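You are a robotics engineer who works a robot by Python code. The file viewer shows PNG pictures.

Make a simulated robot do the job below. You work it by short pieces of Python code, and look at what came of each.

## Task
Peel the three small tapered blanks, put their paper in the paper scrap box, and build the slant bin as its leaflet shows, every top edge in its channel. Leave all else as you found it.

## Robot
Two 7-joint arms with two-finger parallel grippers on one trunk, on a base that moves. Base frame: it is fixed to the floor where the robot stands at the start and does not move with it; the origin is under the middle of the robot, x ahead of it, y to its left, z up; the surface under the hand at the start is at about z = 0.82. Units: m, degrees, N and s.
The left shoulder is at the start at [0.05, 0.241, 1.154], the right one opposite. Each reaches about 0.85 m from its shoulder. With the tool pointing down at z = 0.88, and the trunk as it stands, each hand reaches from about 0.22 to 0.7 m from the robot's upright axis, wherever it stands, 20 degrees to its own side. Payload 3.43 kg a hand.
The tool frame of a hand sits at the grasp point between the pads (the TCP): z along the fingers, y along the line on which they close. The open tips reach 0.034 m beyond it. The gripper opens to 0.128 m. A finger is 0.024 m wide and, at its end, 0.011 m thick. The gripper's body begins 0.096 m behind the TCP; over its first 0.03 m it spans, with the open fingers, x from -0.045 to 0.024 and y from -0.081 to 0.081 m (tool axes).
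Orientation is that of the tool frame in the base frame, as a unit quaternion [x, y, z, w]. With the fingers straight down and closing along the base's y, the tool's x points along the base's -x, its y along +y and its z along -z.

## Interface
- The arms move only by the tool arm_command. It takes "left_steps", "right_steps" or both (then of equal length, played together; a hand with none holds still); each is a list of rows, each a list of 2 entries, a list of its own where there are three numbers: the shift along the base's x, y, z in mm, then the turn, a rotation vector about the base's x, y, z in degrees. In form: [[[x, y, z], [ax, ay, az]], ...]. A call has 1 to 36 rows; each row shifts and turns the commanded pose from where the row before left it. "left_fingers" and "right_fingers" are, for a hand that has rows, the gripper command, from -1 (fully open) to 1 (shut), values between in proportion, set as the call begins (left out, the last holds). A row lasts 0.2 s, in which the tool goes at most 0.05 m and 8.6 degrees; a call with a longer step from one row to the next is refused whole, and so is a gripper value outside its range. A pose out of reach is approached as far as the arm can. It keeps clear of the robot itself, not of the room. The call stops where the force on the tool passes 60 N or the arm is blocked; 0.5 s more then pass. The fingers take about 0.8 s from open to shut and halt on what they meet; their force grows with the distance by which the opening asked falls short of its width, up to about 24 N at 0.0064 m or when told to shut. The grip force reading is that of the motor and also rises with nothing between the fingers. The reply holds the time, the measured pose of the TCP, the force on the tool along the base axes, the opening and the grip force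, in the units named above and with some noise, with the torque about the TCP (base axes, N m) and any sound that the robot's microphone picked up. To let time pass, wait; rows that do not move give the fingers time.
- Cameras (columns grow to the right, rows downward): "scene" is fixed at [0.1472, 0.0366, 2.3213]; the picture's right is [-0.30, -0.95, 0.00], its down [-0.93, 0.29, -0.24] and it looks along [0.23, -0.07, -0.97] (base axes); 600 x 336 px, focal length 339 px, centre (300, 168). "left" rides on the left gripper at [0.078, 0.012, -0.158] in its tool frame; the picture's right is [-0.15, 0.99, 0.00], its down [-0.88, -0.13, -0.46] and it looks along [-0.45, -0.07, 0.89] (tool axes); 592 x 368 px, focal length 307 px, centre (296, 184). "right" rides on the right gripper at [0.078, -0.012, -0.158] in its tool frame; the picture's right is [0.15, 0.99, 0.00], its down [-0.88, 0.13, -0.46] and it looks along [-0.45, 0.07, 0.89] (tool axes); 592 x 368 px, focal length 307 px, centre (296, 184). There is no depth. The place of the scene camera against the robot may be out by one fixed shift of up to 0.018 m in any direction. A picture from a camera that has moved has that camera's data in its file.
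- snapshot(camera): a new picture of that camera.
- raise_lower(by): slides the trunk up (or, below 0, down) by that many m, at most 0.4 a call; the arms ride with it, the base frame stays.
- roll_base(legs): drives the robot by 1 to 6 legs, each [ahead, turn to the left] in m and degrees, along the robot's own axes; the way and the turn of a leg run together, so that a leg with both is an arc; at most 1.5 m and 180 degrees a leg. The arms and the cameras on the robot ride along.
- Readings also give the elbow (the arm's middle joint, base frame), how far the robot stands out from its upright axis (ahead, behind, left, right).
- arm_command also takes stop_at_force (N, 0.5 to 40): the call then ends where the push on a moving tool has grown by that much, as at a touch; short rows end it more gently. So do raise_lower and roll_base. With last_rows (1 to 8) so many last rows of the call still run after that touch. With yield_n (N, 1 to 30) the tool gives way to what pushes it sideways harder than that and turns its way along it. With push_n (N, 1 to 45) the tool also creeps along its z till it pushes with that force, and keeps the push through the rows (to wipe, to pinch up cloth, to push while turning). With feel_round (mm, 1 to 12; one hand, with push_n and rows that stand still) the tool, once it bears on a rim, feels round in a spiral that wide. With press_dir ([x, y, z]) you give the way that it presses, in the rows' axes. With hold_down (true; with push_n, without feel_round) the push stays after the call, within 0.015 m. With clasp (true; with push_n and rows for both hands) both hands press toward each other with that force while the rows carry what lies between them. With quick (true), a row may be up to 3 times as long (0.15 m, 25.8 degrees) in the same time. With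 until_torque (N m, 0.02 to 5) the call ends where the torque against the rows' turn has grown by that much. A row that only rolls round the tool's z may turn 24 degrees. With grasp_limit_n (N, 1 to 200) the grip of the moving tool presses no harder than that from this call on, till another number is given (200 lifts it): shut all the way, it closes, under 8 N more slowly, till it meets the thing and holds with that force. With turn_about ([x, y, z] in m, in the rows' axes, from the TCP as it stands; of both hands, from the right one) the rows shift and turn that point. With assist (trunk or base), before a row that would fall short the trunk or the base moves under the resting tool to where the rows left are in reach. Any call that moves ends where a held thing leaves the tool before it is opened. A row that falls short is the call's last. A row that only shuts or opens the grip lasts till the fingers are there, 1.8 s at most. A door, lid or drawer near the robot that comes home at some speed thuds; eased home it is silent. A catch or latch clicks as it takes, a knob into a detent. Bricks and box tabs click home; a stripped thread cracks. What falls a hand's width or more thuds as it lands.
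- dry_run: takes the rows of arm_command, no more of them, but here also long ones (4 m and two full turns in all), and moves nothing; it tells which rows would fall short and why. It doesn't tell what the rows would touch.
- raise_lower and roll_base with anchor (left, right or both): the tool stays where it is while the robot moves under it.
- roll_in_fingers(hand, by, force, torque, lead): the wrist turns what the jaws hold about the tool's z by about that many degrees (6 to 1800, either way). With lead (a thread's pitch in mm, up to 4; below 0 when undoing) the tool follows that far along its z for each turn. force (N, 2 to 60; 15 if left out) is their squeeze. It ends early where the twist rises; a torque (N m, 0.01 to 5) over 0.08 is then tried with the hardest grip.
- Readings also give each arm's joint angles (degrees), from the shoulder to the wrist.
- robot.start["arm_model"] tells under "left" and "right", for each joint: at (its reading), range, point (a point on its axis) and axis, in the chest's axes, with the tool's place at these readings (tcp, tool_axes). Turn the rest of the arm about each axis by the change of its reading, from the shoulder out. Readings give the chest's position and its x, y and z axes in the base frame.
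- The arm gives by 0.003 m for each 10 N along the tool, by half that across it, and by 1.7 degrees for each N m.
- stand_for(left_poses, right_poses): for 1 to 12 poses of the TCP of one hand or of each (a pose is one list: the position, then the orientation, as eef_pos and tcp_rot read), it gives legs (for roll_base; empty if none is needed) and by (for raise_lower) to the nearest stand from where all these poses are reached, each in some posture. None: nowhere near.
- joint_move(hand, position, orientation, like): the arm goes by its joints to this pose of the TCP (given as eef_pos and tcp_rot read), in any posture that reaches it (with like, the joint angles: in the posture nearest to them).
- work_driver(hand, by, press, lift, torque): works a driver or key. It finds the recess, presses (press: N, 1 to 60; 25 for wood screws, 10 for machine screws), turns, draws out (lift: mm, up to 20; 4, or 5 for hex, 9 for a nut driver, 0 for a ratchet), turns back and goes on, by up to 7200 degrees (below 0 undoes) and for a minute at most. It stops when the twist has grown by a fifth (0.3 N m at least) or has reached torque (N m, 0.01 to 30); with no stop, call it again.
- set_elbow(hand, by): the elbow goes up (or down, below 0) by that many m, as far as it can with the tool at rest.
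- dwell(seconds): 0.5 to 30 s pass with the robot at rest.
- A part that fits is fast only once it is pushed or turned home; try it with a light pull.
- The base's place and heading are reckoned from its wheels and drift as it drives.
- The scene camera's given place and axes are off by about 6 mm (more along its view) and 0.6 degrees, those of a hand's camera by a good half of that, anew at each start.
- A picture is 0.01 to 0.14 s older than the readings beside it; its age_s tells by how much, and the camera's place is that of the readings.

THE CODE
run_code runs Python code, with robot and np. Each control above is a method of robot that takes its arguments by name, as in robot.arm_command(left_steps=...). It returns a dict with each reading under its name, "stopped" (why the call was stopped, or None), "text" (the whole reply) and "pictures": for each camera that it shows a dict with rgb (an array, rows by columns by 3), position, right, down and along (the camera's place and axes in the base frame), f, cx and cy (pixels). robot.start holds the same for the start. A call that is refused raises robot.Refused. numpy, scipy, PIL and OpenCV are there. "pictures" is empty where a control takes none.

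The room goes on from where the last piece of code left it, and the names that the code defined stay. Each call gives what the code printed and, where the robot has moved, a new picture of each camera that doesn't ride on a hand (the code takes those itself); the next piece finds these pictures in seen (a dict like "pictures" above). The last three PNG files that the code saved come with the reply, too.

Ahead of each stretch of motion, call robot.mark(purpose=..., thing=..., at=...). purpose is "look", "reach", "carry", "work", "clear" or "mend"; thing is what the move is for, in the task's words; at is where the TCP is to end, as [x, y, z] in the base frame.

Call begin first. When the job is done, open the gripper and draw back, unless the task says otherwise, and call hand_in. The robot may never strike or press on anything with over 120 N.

Request:
begin()

```text
The code runs in /workdir/runs/start0.
clock: 0.0
left_eef_pos: [0.4452, 0.4344, 0.9787]
left_tcp_rot: [-0.001, 1.0, -0.001, 0.0]
left_contact_force: [0.9, 0.0, 0.3]
left_wrist_torque: [0.01, -0.02, 0.01]
left_finger_gap: 0.128
left_gripper_force: 0.0
left_joint angles: [-38.4, 117.7, 32.0, 94.4, 110.9, -79.3, 18.7]
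left_elbow: [0.1587, 0.5098, 1.2636]
right_eef_pos: [0.3727, -0.0107, 1.075]
right_tcp_rot: [0.0, 1.0, 0.0, 0.001]
right_contact_force: [-1.0, 0.5, 0.4]
right_wrist_torque: [0.0, 0.0, 0.01]
right_finger_gap: 0.1279
right_gripper_force: 0.1
right_joint angles: [108.7, 15.4, -81.9, 99.2, -69.8, 99.6, -93.2]
right_elbow: [0.3383, -0.3035, 1.2583]
trunk travel left (down, up): [-0.325, 0.076]
robot x, y, heading: [-0.0011, -0.0013, -0.1]
stands out: [0.49, 0.28, 0.579, 0.359]
chest position: [-0.0006, 0.0001, 1.1534]
chest axes: [[1.0, 0.0, 0.0], [0.0, 1.0, 0.0], [0.0, 0.0, 1.0]]
at 0 s; pictures: scene
```

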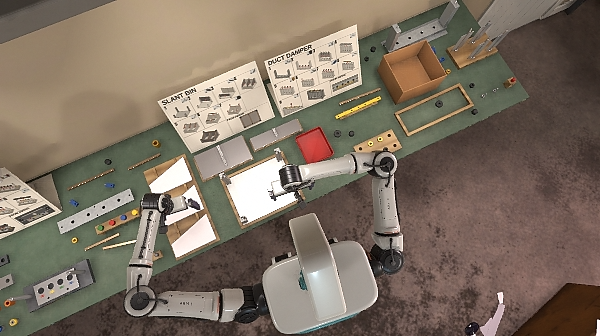

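```python
from PIL import Image
import numpy as np
print(robot.start.keys())
print(robot.start['arm_model'])
def sv(p,name,scale=2,crop=None):
    im=Image.fromarray(p['rgb'])
    if crop: im=im.crop(crop)
    im=im.resize((int(im.width*scale),int(im.height*scale)),Image.LANCZOS)
    im.save(name)
P={}
for c in ['scene','left','right']:
    r=robot.snapshot(camera=c)
    P[c]=r['pictures'][c]
    print(c,{k:v for k,v in P[c].items() if k!='rgb'})
sv(P['scene'],'s.png',4,(130,20,450,270))
sv(P['left'],'l.png',2)
sv(P['right'],'r.png',2)
```

```text
dict_keys(['stopped', 'text', 'clock', 'left_eef_pos', 'left_tcp_rot', 'left_contact_force', 'left_wrist_torque', 'left_finger_gap', 'left_gripper_force', 'left_joint angles', 'left_elbow', 'right_eef_pos', 'right_tcp_rot', 'right_contact_force', 'right_wrist_torque', 'right_finger_gap', 'right_gripper_force', 'right_joint angles', 'right_elbow', 'trunk travel left (down, up)', 'robot x, y, heading', 'stands out', 'chest position', 'chest axes', 'pictures', 'arm_model'])
{'left': {'at': [-38.37, 117.66, 31.99, 94.44, 110.89, -79.25, 18.68], 'range': [[-66.0, 170.0], [-23.0, 147.0], [-147.0, 147.0], [2.0, 144.0], [-164.0, 164.0], [-115.0, 115.0], [-172.0, 172.0]], 'point': [[0.05, 0.1767, 0.0], [0.05, 0.2411, 0.0], [0.0768, 0.3235, 0.0338], [0.1584, 0.5108, 0.1096], [0.2551, 0.498, 0.0988], [0.445, 0.434, 0.0608], [0.445, 0.434, 0.0058]], 'axis': [[0.0, -1.0, 0.0], [0.784, 0.0, -0.6207], [-0.2881, -0.8857, -0.3639], [-0.051, 0.3937, -0.9178], [-0.9311, 0.3137, 0.1863], [-0.3193, -0.9477, -0.0003], [-0.0003, -0.0002, 1.0]], 'slides': [False, False, False, False, False, False, False], 'tcp': [0.4451, 0.434, -0.1752], 'tool_axes': [[-1.0, -0.0011, -0.0003], [-0.0011, 1.0, 0.0002], [0.0003, 0.0002, -1.0]]}, 'right': {'at': [108.73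, 15.43, -81.87, 99.18, -69.8, 99.57, -93.24], 'range': [[-66.0, 170.0], [-23.0, 147.0], [-147.0, 147.0], [2.0, 144.0], [-164.0, 164.0], [-115.0, 115.0], [-172.0, 172.0]], 'point': [[0.05, -0.1768, 0.0], [0.05, -0.2412, 0.0], [0.1349, -0.2659, 0.0288], [0.3371, -0.3045, 0.1003], [0.3611, -0.2122, 0.1231], [0.3725, -0.0114, 0.157], [0.3725, -0.0114, 0.102]], 'axis': [[0.0, -1.0, 0.0], [0.3211, 0.0, -0.9471], [0.9129, -0.266, 0.3095], [-0.3535, -0.1363, 0.9255], [0.0558, 0.9845, 0.1663], [-0.9984, 0.0566, 0.0001], [-0.0001, 0.0, -1.0]], 'slides': [False, False, False, False, False, False, False], 'tcp': [0.3725, -0.0114, -0.079], 'tool_axes': [[-1.0, 0.0001, 0.0001], [0.0001, 1.0, 0.0], [-0.0001, 0.0, -1.0]]}}
scene {'position': array([0.1472, 0.0366, 2.3213]), 'right': array([-0.2985, -0.9544,  0.    ]), 'down': array([-0.926 ,  0.2896, -0.2423]), 'along': array([ 0.2313, -0.0723, -0.9702]), 'f': 338.8, 'cx': 300.0, 'cy': 168.0, 'age_s': 0.124}
left {'position': array([0.3671, 0.4466, 1.1372]), 'right': array([ 0.1448,  0.9895, -0.    ]), 'down': array([ 0.8808, -0.129 ,  0.4554]), 'along': array([ 0.4506, -0.066 , -0.8902]), 'f': 307.1, 'cx': 296.0, 'cy': 184.0, 'age_s': 0.044}
right {'position': array([ 0.2938, -0.0231,  1.2325]), 'right': array([-0.1455,  0.9893,  0.0017]), 'down': array([0.8804, 0.1287, 0.4565]), 'along': array([ 0.4514,  0.068 , -0.8897]), 'f': 307.1, 'cx': 296.0, 'cy': 184.0, 'age_s': 0.02}
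at 0 s; pictures: s.png, l.png, r.png
```

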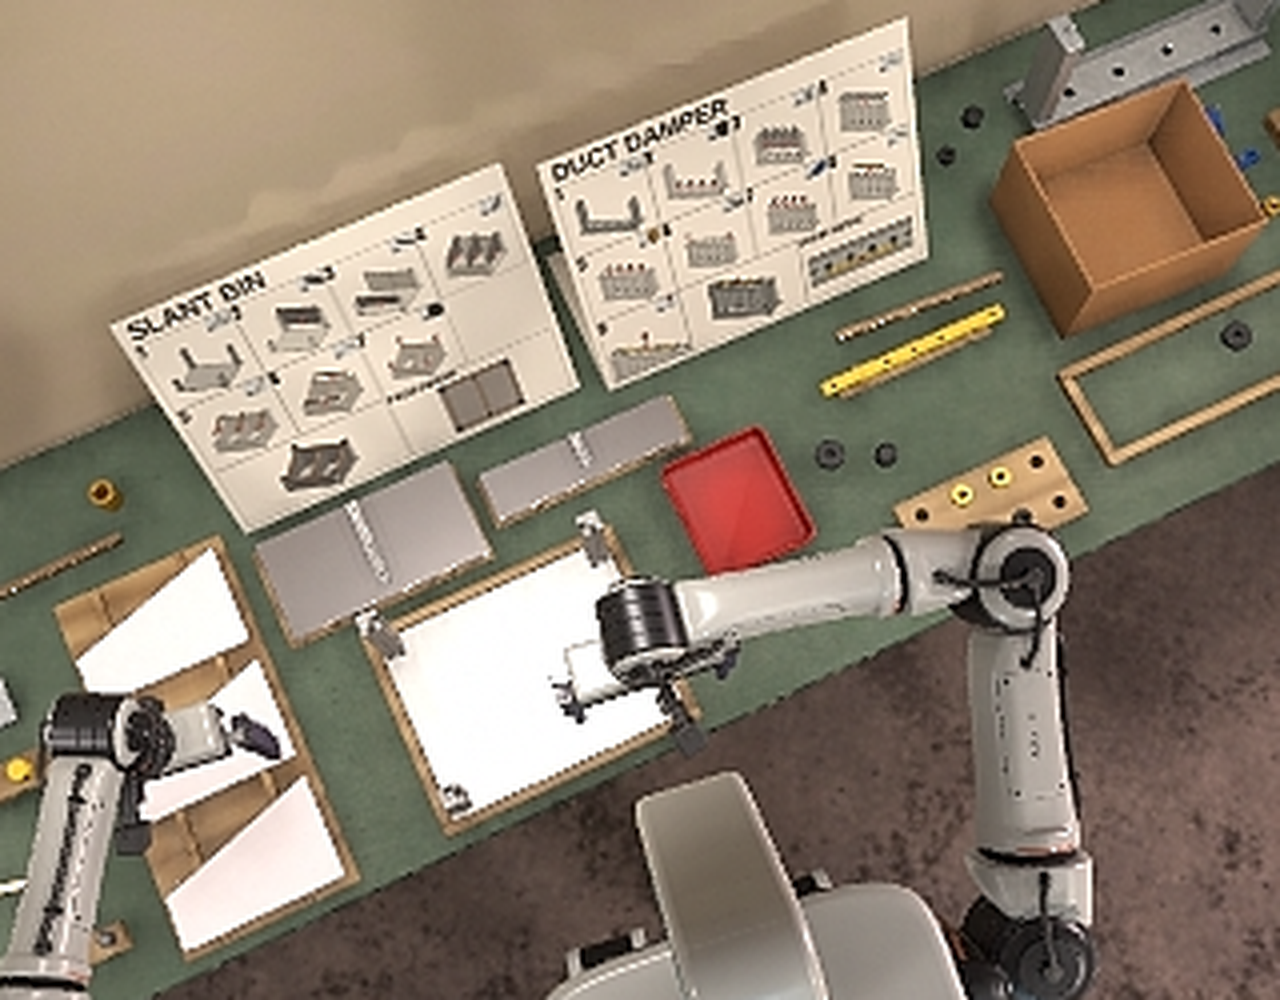

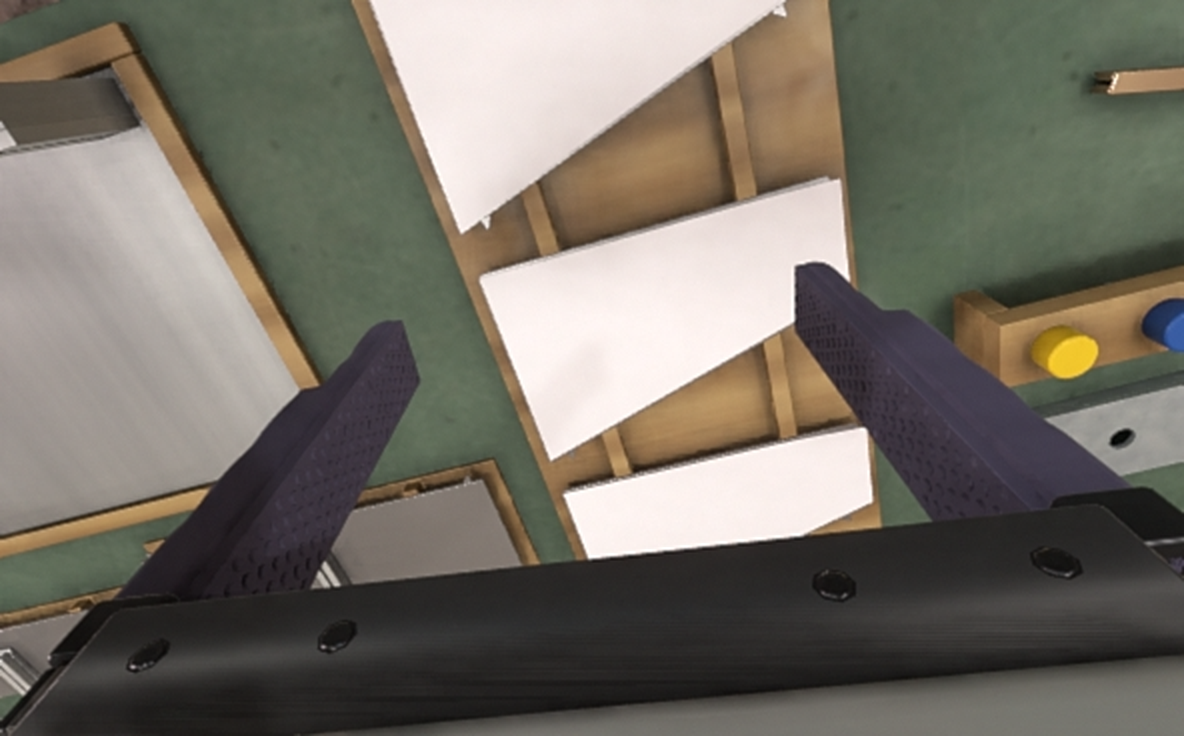

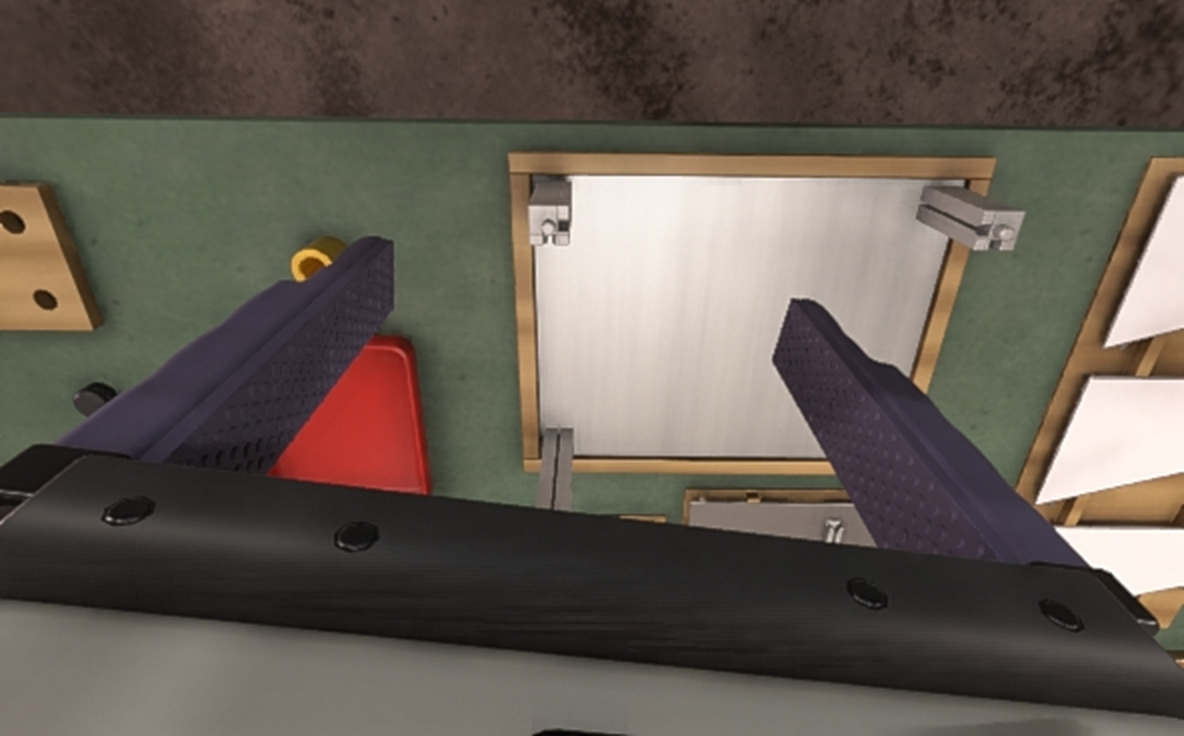

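```python
import cv2
def avg(c,n=8):
    ps=[robot.snapshot(camera=c)['pictures'][c] for i in range(n)]
    p=dict(ps[-1]); p['rgb']=np.clip(np.mean([q['rgb'].astype(float) for q in ps],0),0,255).astype(np.uint8)
    return p
S0=avg('scene',12)
sv(S0,'s.png',2.6)
sv(S0,'s2.png',9,(150,52,285,160))
sv(S0,'s3.png',7,(130,110,350,270))
```

```text
at 0 s; pictures: s.png, s2.png, s3.png
```

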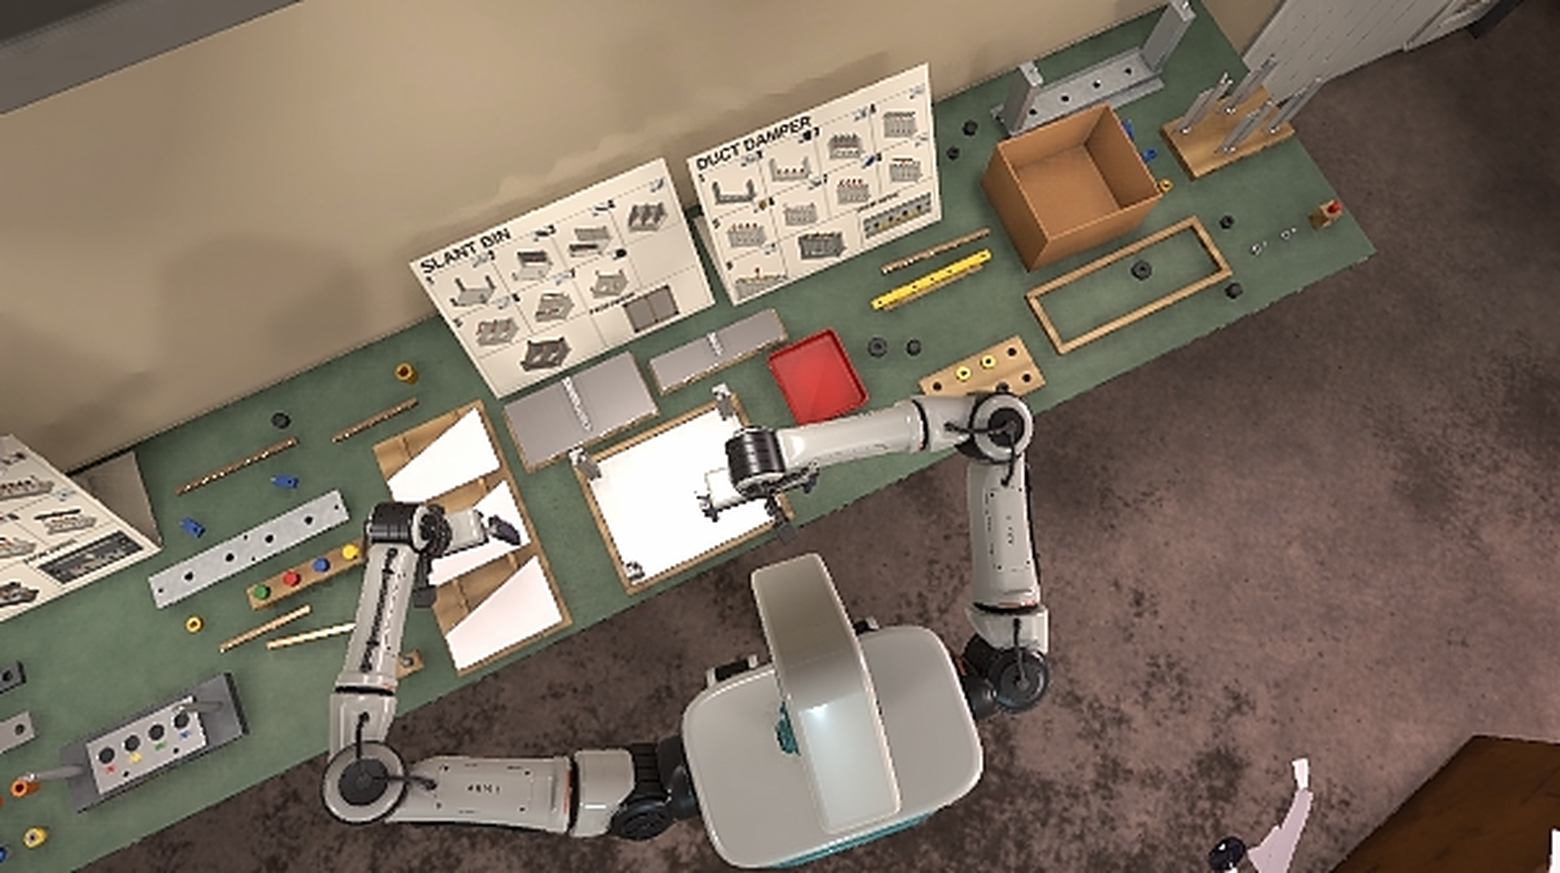

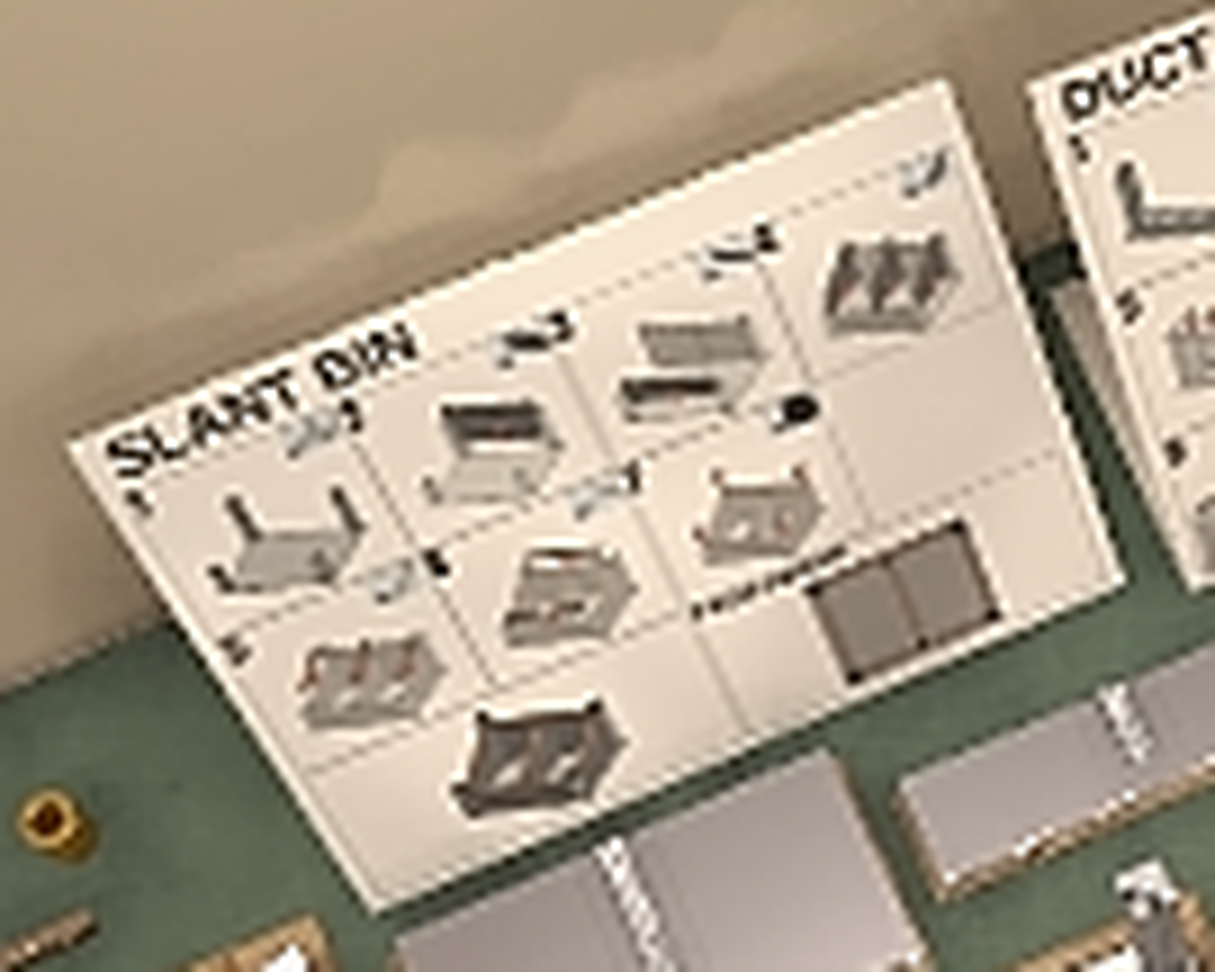

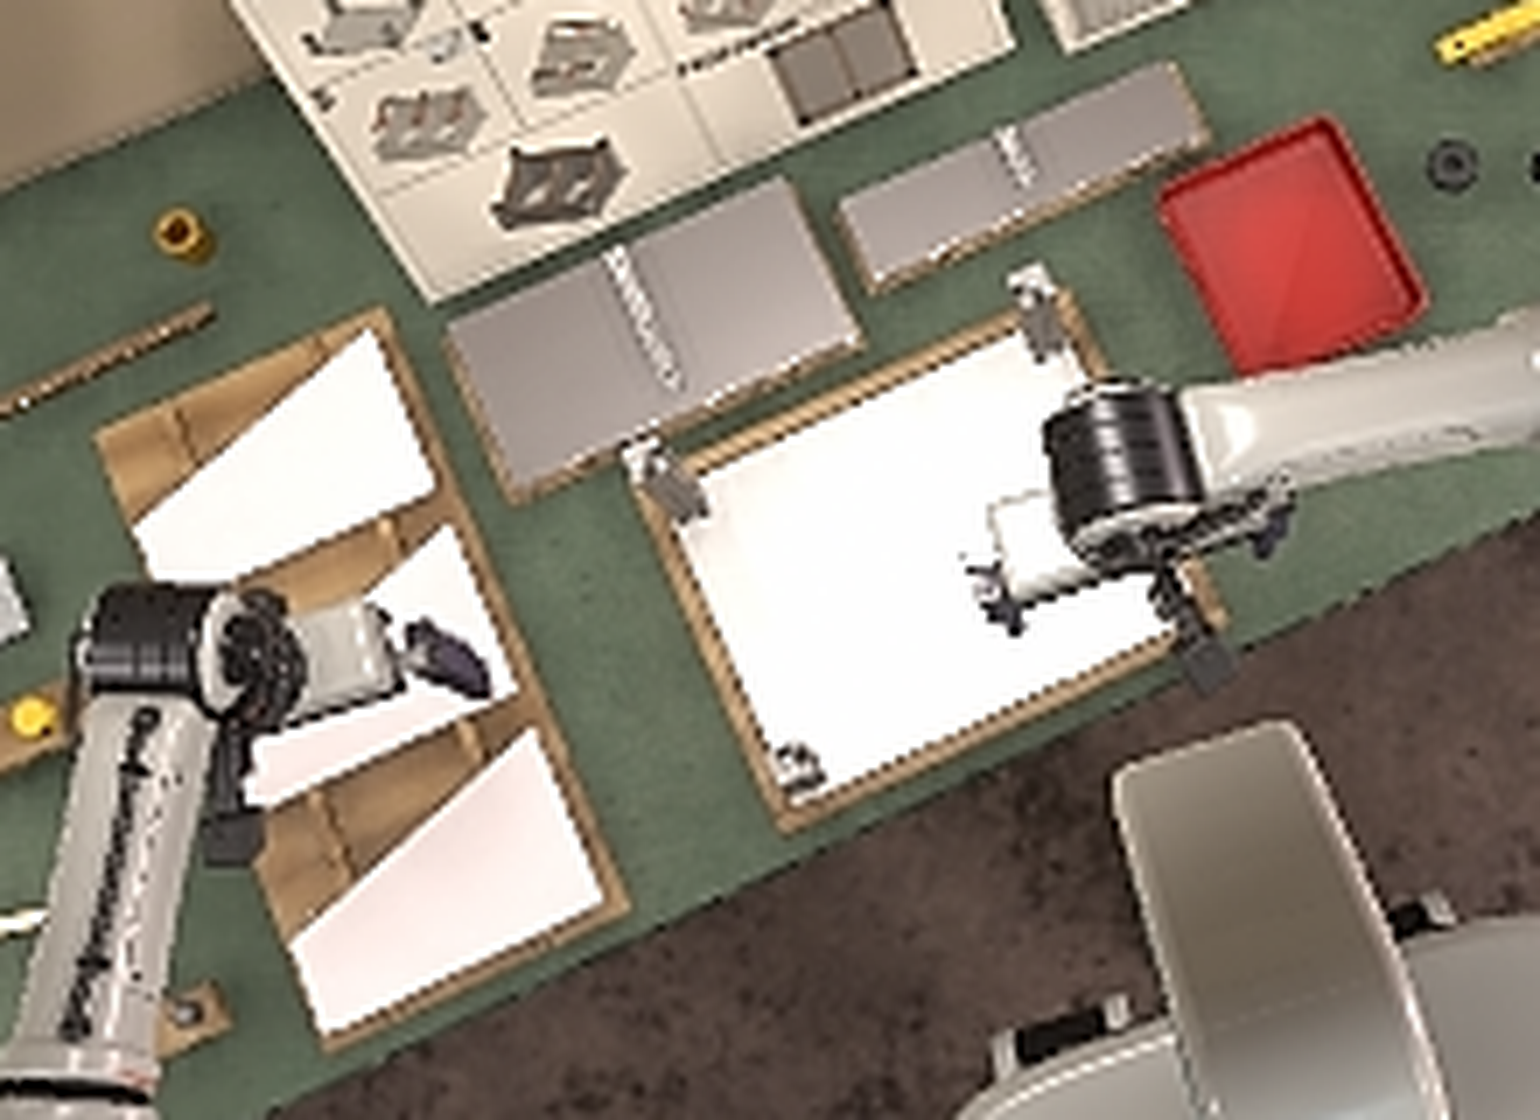

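```python
from scipy.spatial.transform import Rotation as R
from PIL import ImageDraw
def ray(p,u,v):
    d=p['along']+p['right']*(u-p['cx'])/p['f']+p['down']*(v-p['cy'])/p['f']
    return d/np.linalg.norm(d)
def hit(p,u,v,z):
    d=ray(p,u,v); return p['position']+d*(z-p['position'][2])/d[2]
def proj(p,X):
    X=np.asarray(X,float); d=X-p['position']
    w=d@p['along']
    return np.stack([p['cx']+p['f']*(d@p['right'])/w,p['cy']+p['f']*(d@p['down'])/w],-1)
def ortho(p,z,xr,yr,res=0.001,name='o.png',grid=0.05):
    xs=np.arange(xr[1],xr[0],-res); ys=np.arange(yr[1],yr[0],-res)
    X,Y=np.meshgrid(xs,ys,indexing='ij')
    uv=proj(p,np.stack([X,Y,np.full_like(X,z)],-1)).astype(np.float32)
    im=cv2.remap(p['rgb'],uv[...,0]-0.5,uv[...,1]-0.5,cv2.INTER_CUBIC)
    I=Image.fromarray(im); d=ImageDraw.Draw(I,'RGBA')
    if grid:
        for x in np.arange(np.ceil(xr[0]/grid)*grid,xr[1],grid):
            r=(xr[1]-x)/res; d.line([(0,r),(I.width,r)],fill=(0,255,255,70)); d.text((2,r),'%.3f'%x,fill=(255,255,0))
        for y in np.arange(np.ceil(yr[0]/grid)*grid,yr[1],grid):
            c=(yr[1]-y)/res; d.line([(c,0),(c,I.height)],fill=(0,255,255,70)); d.text((c+2,2),'%.3f'%y,fill=(255,255,0))
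    I.save(name); return im
ortho(S0,0.82,(0.15,1.15),(-0.9,0.8),0.001,'o.png',0.1)
for uv in [(191.7,153.2),(275,116.5)]: print(hit(S0,*uv,0.82))
for uv in [(157.5,100.5),(255,60.5)]:
    for z in (0.95,1.0,1.05,1.1): print(z,hit(S0,*uv,z))
```

```text
[0.72162855 0.38098989 0.82      ]
[ 0.78107551 -0.03722292  0.82      ]
0.95 [0.95240385 0.44032547 0.95      ]
1.0 [0.92304471 0.42560493 1.        ]
1.05 [0.89368556 0.41088439 1.05      ]
1.1 [0.86432642 0.39616385 1.1       ]
0.95 [ 1.01414716 -0.0208481   0.95      ]
1.0 [ 0.98253675 -0.01875344  1.        ]
1.05 [ 0.95092634 -0.01665878  1.05      ]
1.1 [ 0.91931593 -0.01456413  1.1       ]
at 0 s; pictures: o.png
```

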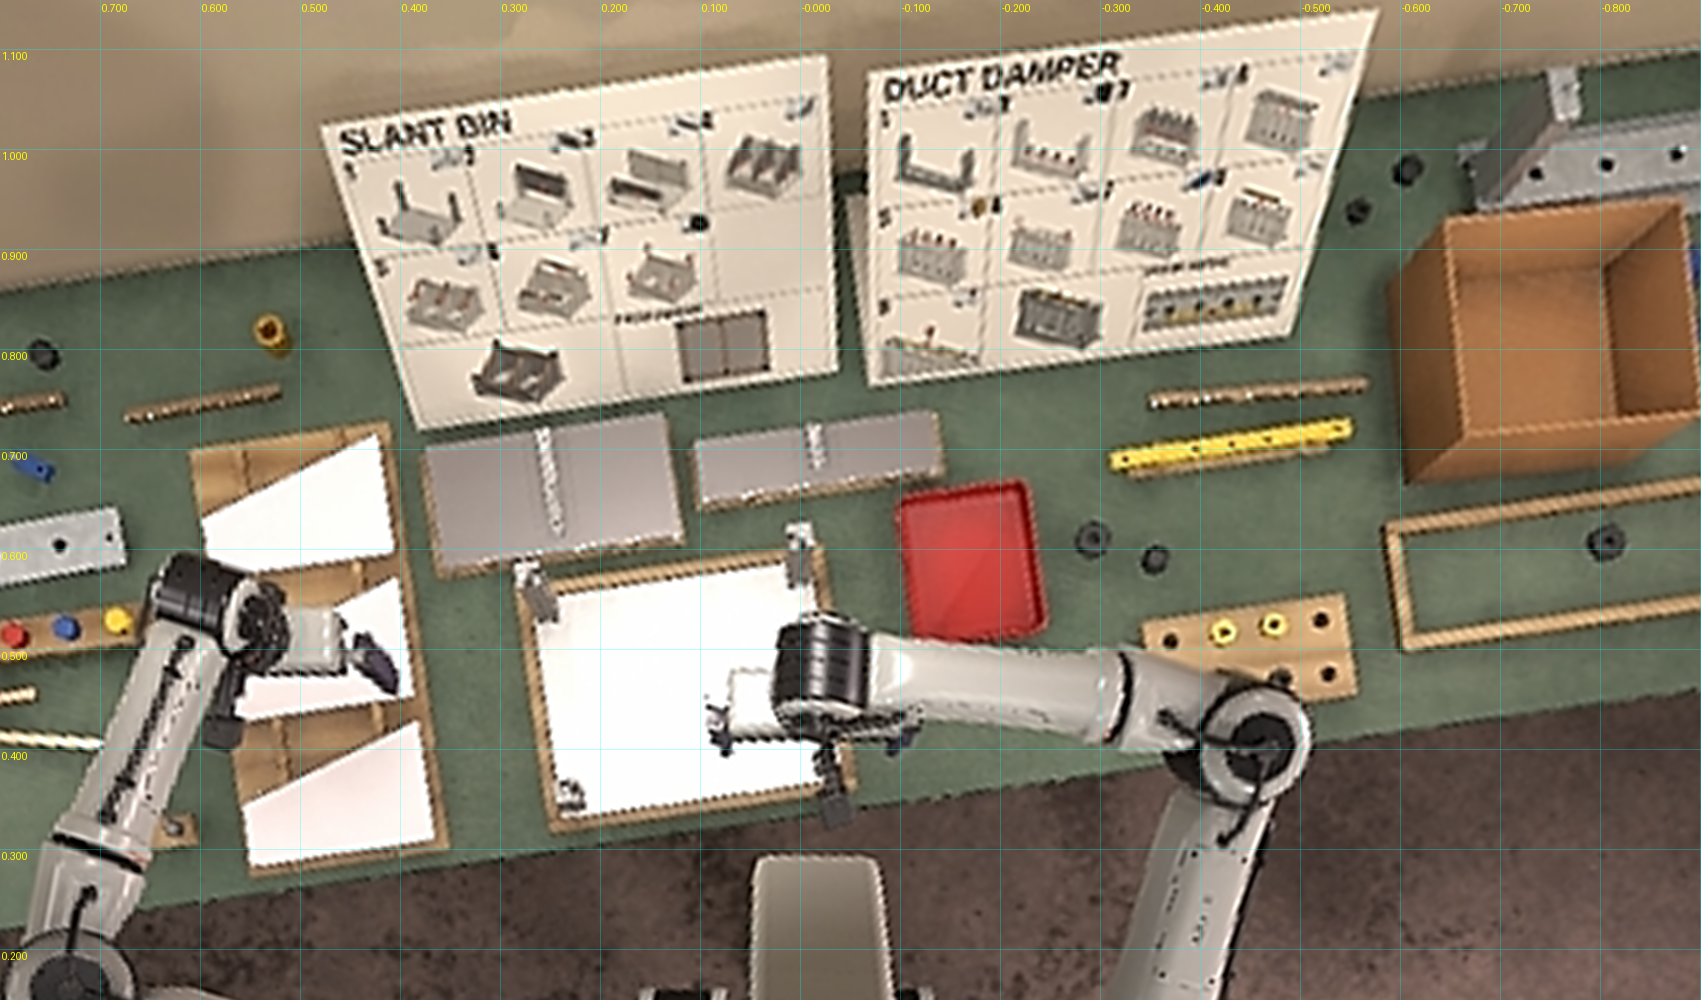

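```python
L0=avg('left',8); R0=avg('right',8)
sv(L0,'l.png',5,(170,0,460,290))
sv(R0,'r.png',4.5,(240,60,592,300))
ortho(S0,0.82,(-0.05,0.95),(0.3,1.7),0.001,'o.png',0.1);
```

```text
at 0 s; pictures: l.png, r.png, o.png
```

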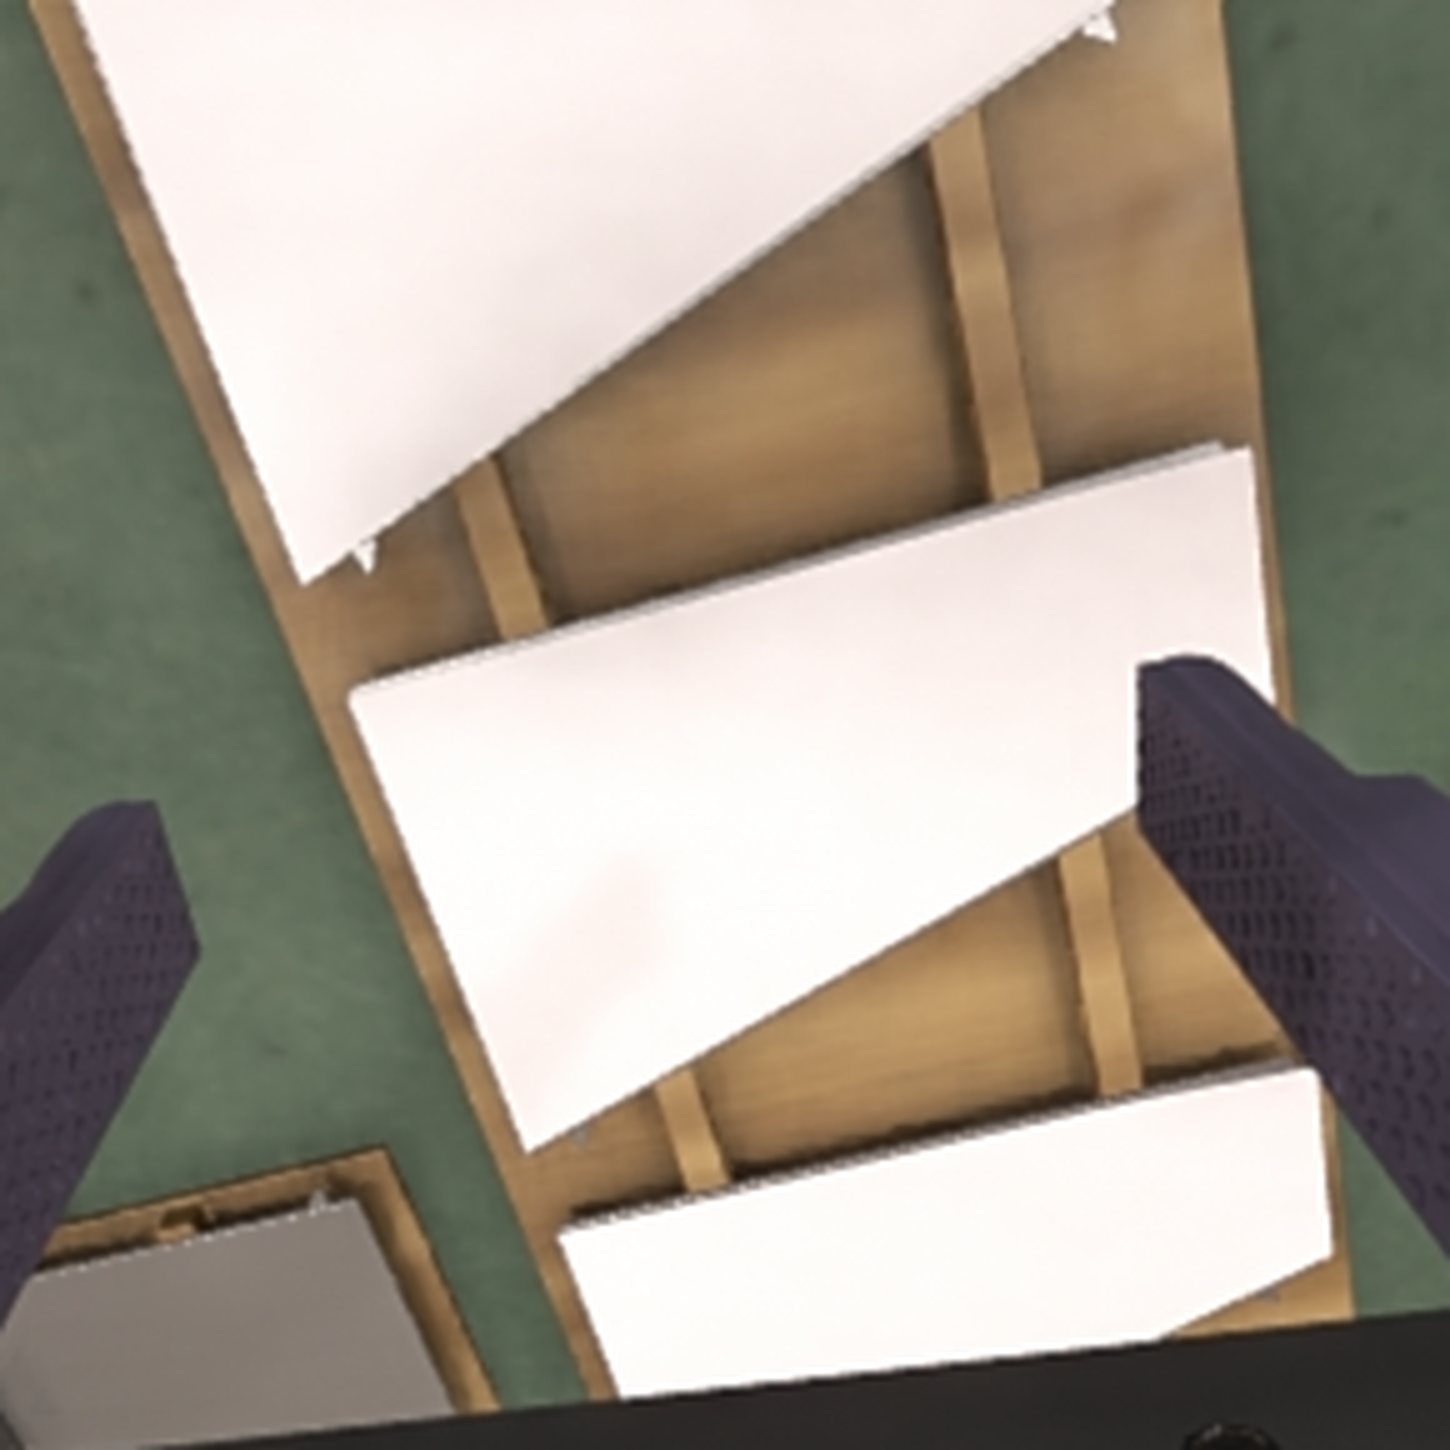

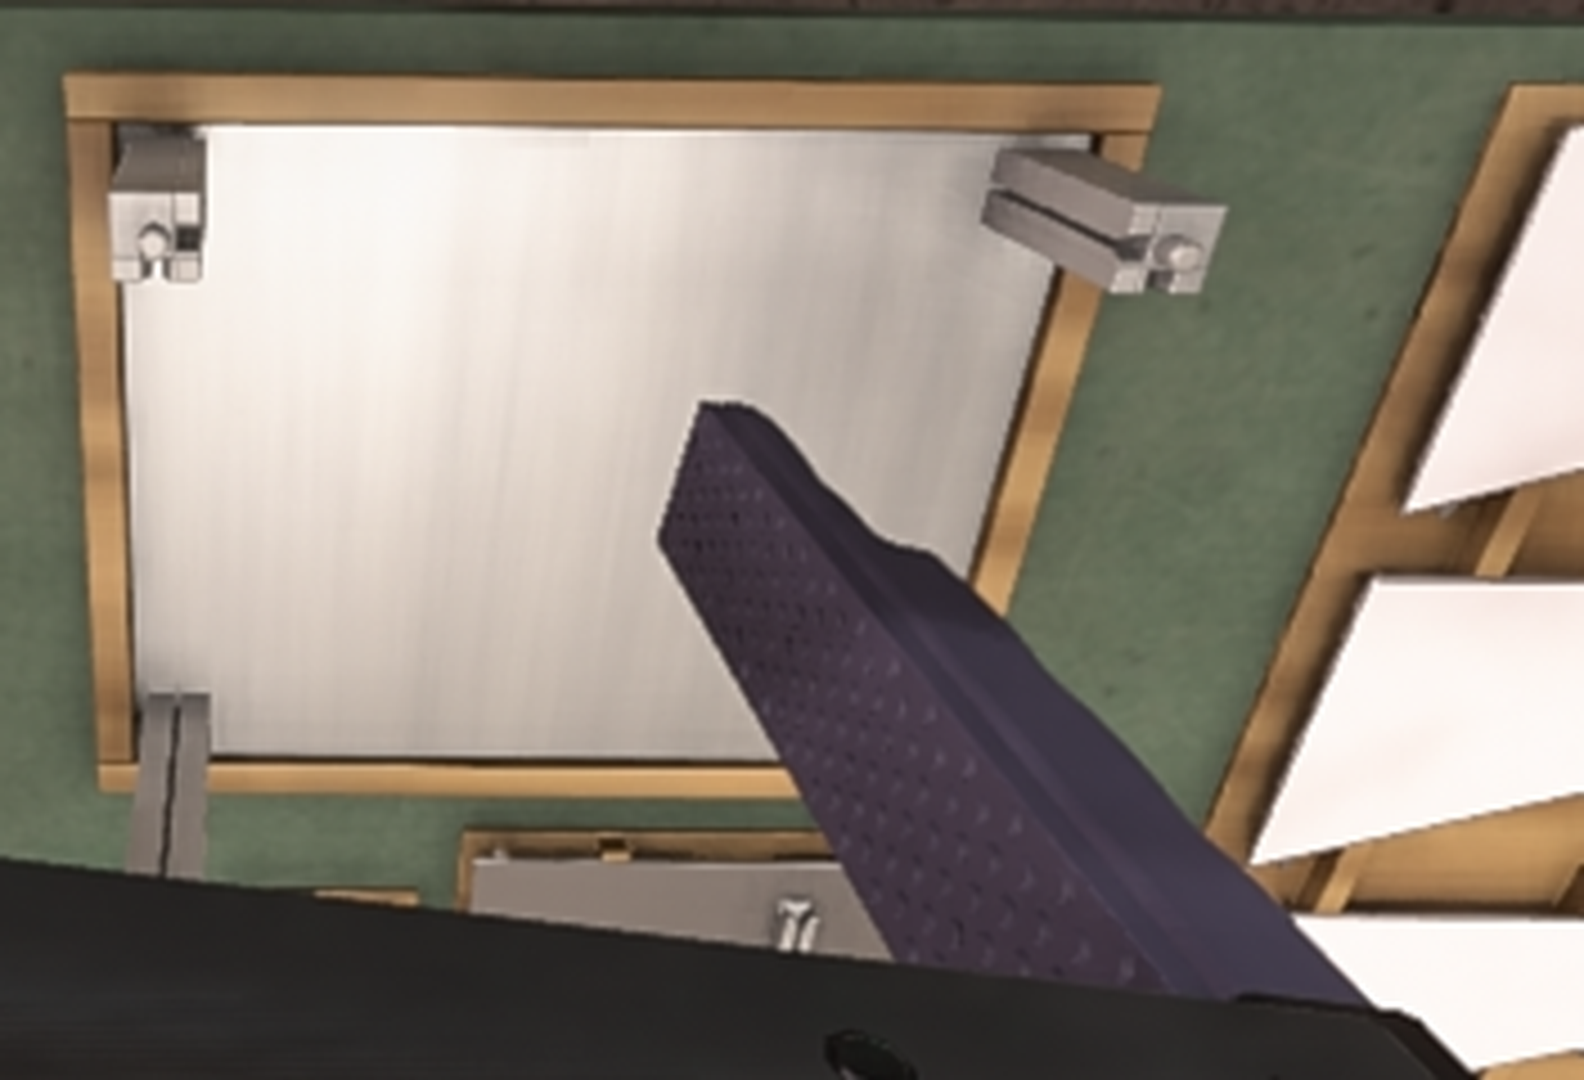

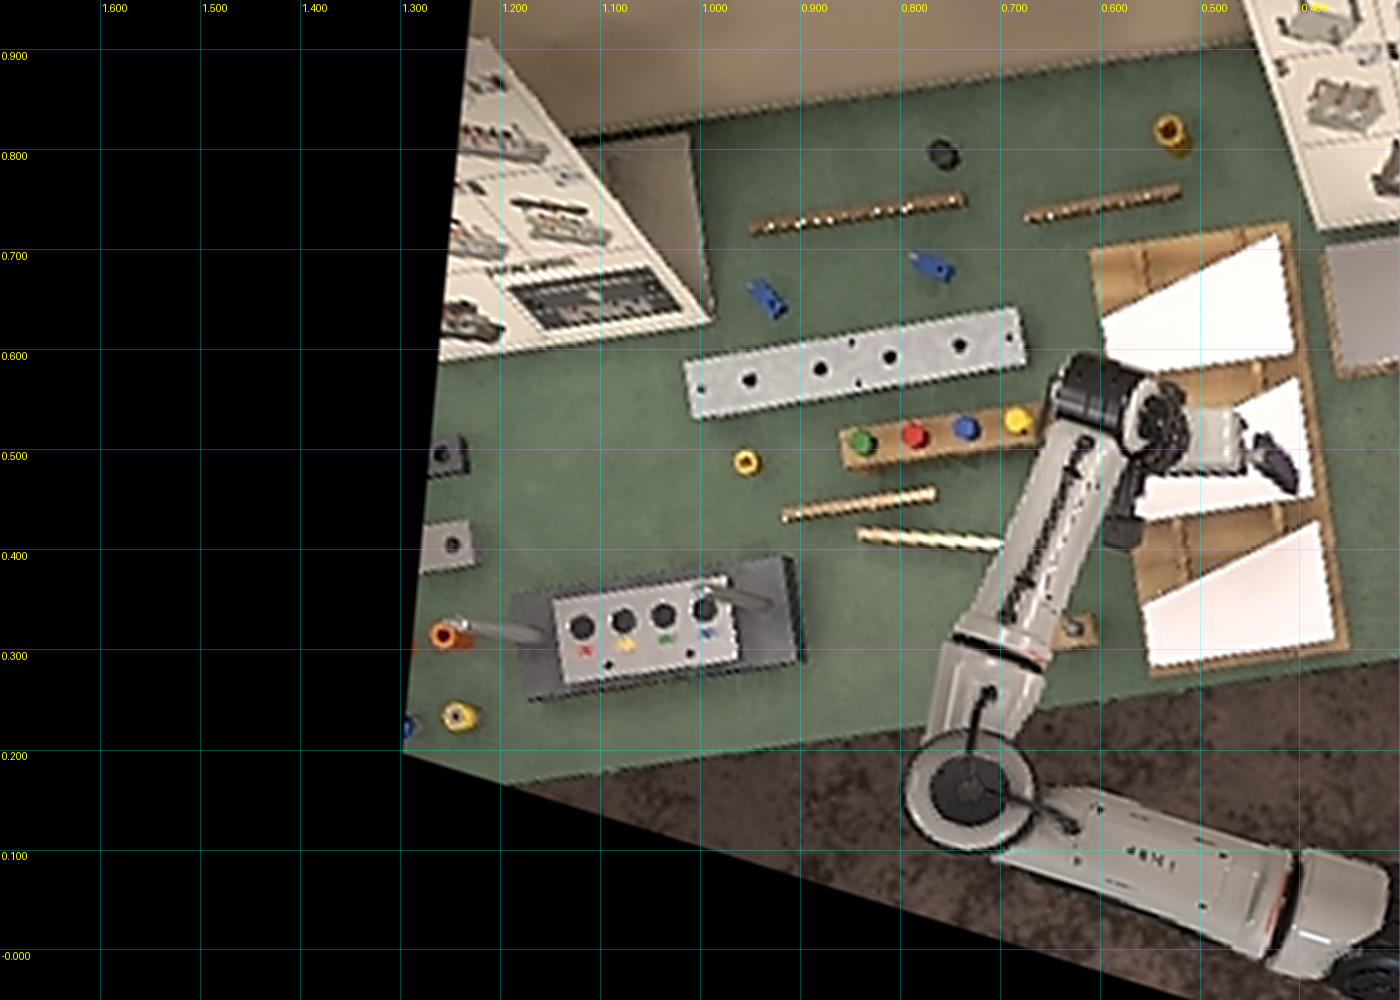

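```python
from scipy.spatial.transform import Slerp
RD=R.from_quat([0,1,0,0])
def Rz(a): return R.from_euler('z',a,degrees=True)
def Ry(a): return R.from_euler('y',a,degrees=True)
def Rx(a): return R.from_euler('x',a,degrees=True)
ST={'r':robot.start}
def upd(r): ST['r']=r; return r
def meas(h):
    r=ST['r']; return np.array(r[h+'_eef_pos'],float),R.from_quat(r[h+'_tcp_rot'])
CMD={h:meas(h) for h in ('left','right')}
CAMT={}
for h,p in (('left',L0),('right',R0)):
    sg=1 if h=='left' else -1
    pos,rot=meas(h)
    CAMT[h]={k:rot.inv().apply(p[k]) for k in ('right','down','along')}
    CAMT[h]['position']=rot.inv().apply(p['position']-pos)
print(CAMT)
def camat(h,pos,rot):
    c={k:rot.apply(CAMT[h][k]) for k in ('right','down','along')}
    c['position']=pos+rot.apply(CAMT[h]['position']); c.update(f=307.1,cx=296,cy=184); return c
def densify(start,wps,blend=0.03,n=60):
    pts=[start]+[(np.array(p,float),r) for p,r in wps]
    Pp=[];Q=[]
    for (p0,r0),(p1,r1) in zip(pts[:-1],pts[1:]):
        dv=(r1*r0.inv()).as_rotvec()
        L=max(np.linalg.norm(p1-p0),np.degrees(np.linalg.norm(dv))*0.05/8.6,1e-4)
        m=max(2,int(L/0.001))
        for t in np.arange(m)/m:
            Pp.append(p0+(p1-p0)*t);Q.append((R.from_rotvec(dv*t)*r0).as_quat())
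    Pp.append(pts[-1][0]);Q.append(pts[-1][1].as_quat())
    Pp=np.array(Pp);Q=np.array(Q)
    for i in range(1,len(Q)):
        if Q[i]@Q[i-1]<0:Q[i]*=-1
    k=int(blend/0.001)
    if k>0 and len(wps)>1:
        A=np.hstack([Pp,Q]);B=A.copy();C=np.vstack([np.zeros(7),np.cumsum(A,0)])
        for i in range(len(A)):
            w=min(k,i,len(A)-1-i); B[i]=(C[i+w+1]-C[i-w])/(2*w+1)
        Pp=B[:,:3];Q=B[:,3:]/np.linalg.norm(B[:,3:],axis=1)[:,None]
    Rr=R.from_quat(Q)
    ds=np.maximum(np.linalg.norm(np.diff(Pp,axis=0),axis=1),np.degrees((Rr[1:]*Rr[:-1].inv()).magnitude())*0.05/8.6)
    return Pp,Rr,np.concatenate([[0],np.cumsum(ds+1e-9)])
def prof(n,ease=True):
    if not ease or n<3: return np.arange(1,n+1)/n
    w=np.ones(n); w[0]=0.5; w[-1]=0.4
    if n>6: w[1]=0.85; w[-2]=0.75
    return np.cumsum(w)/w.sum()
def nrows(L,step,ease=True):
    n=1
    while np.max(np.diff(np.concatenate([[0],prof(n,ease)])))*L>step: n+=1
    return n
def sample(D,n,ease=True):
    Pp,Rr,s=D; t=np.minimum(prof(n,ease)*s[-1],s[-1])
    pp=np.stack([np.interp(t,s,Pp[:,i]) for i in range(3)],1); rr=Slerp(s,Rr)(t)
    return [(pp[i],rr[i]) for i in range(n)]
def torows(start,poses):
    rows=[];p0,r0=start
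    for p,r in poses:
        rows.append([[float(x) for x in (p-p0)*1000],[float(x) for x in np.degrees((r*r0.inv()).as_rotvec())]]);p0,r0=p,r
    return rows
def plan(left=None,right=None,step=0.045,blend=0.03,ease=True,nmin=1):
    D={h:densify(CMD[h],w,blend) for h,w in (('left',left),('right',right)) if w}
    n=max([nrows(d[2][-1],step,ease) for d in D.values()]+[nmin])
    return {h:sample(d,n,ease) for h,d in D.items()},n
def show(r,hs=('left','right')):
    print('t',r['clock'],'stopped:',r['stopped'])
    for h in hs:
        print(h,r[h+'_eef_pos'],r[h+'_tcp_rot'],'F',r[h+'_contact_force'],'T',r[h+'_wrist_torque'],'gap',r[h+'_finger_gap'],'gf',r[h+'_gripper_force'],'q',r[h+'_joint angles'])
    ex=[l for l in r['text'].split('\n') if not l.startswith(('left_','right_','clock','trunk travel','robot x','stands out','chest'))]
    if ex: print('\n'.join(ex))
def dry(left=None,right=None,**k):
    Pz,n=plan(left,right,**k)
    if n>36: Pz,n=plan(left,right,**{**k,'step':0.045*n/33})
    r=robot.dry_run(**{h+'_steps':torows(CMD[h],Pz[h]) for h in Pz}); print(n,r['text'])
def fg(gap): return float(np.clip(1-2*gap/0.128,-1,1))
def go(left=None,right=None,lf=None,rf=None,step=0.045,blend=0.03,ease=True,nmin=1,hold=0,quiet=False,**kw):
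    Pz,n=plan(left,right,step,blend,ease,nmin)
    for h in Pz: Pz[h]=Pz[h]+[Pz[h][-1]]*hold
    n+=hold
    for i in range(0,n,36):
        a={h+'_steps':torows(CMD[h],Pz[h][i:i+36]) for h in Pz}
        if lf is not None: a['left_fingers']=lf
        if rf is not None: a['right_fingers']=rf
        r=upd(robot.arm_command(**a,**kw))
        for h in Pz:
            CMD[h]=Pz[h][i:i+36][-1]
            if r['stopped']: CMD[h]=meas(h)
        if r['stopped']: break
    if not quiet or r['stopped']: show(r,list(Pz))
    return r
A0=8.1
LC=np.array([[0.7216,0.381,0.82],[0.781,-0.037,0.82],[0.957,-0.017,1.04],[0.8995,0.414,1.04]])
rot=Rz(14)*Ry(-28)*RD
for cam in ([0.62,0.15,1.12],[0.60,0.15,1.14]):
    pos=np.array(cam)-rot.apply(CAMT['left']['position'])
    print(pos,proj(camat('left',pos,rot),LC))
dry(left=[([0.52,0.37,1.06],Rz(4)*Ry(-8)*RD),(pos,rot)])
```

```text
{'left': {'right': array([-0.14677871,  0.98920644, -0.00197871]), 'down': array([-0.88053933, -0.13167188, -0.45513933]), 'along': array([-0.45046888, -0.06512054,  0.89033112]), 'position': array([ 0.07807576,  0.01203915, -0.15852424])}, 'right': {'right': array([ 0.14549631,  0.9893    , -0.001991  ]), 'down': array([-0.88131124,  0.1287    , -0.45473829]), 'along': array([-0.4496197 ,  0.068     ,  0.89060102]), 'position': array([ 0.07858484, -0.0124    , -0.15765748])}}
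[0.76201357 0.17300025 1.01668575] [[506.99494865 -13.73958232]
 [ 46.8675687   14.55401557]
 [ 78.13285233 317.42006807]
 [520.02871303 282.89003129]]
[0.74201357 0.17300025 1.03668575] [[484.73409522  -0.91863155]
 [ 65.72059566  25.15206608]
 [ 93.24305995 301.521777  ]
 [498.12942771 270.38523306]]
11 left hand would fall short: row 8, 9, 10, 11 (row 8: joint 1, 2 at its end (1 is at the shoulder); short by 0.044 m and 3.0 degrees; another posture of the arm reaches the last pose; with assist the robot looks for a place from which the rows are in reach)
at 0 s; pictures: scene
```

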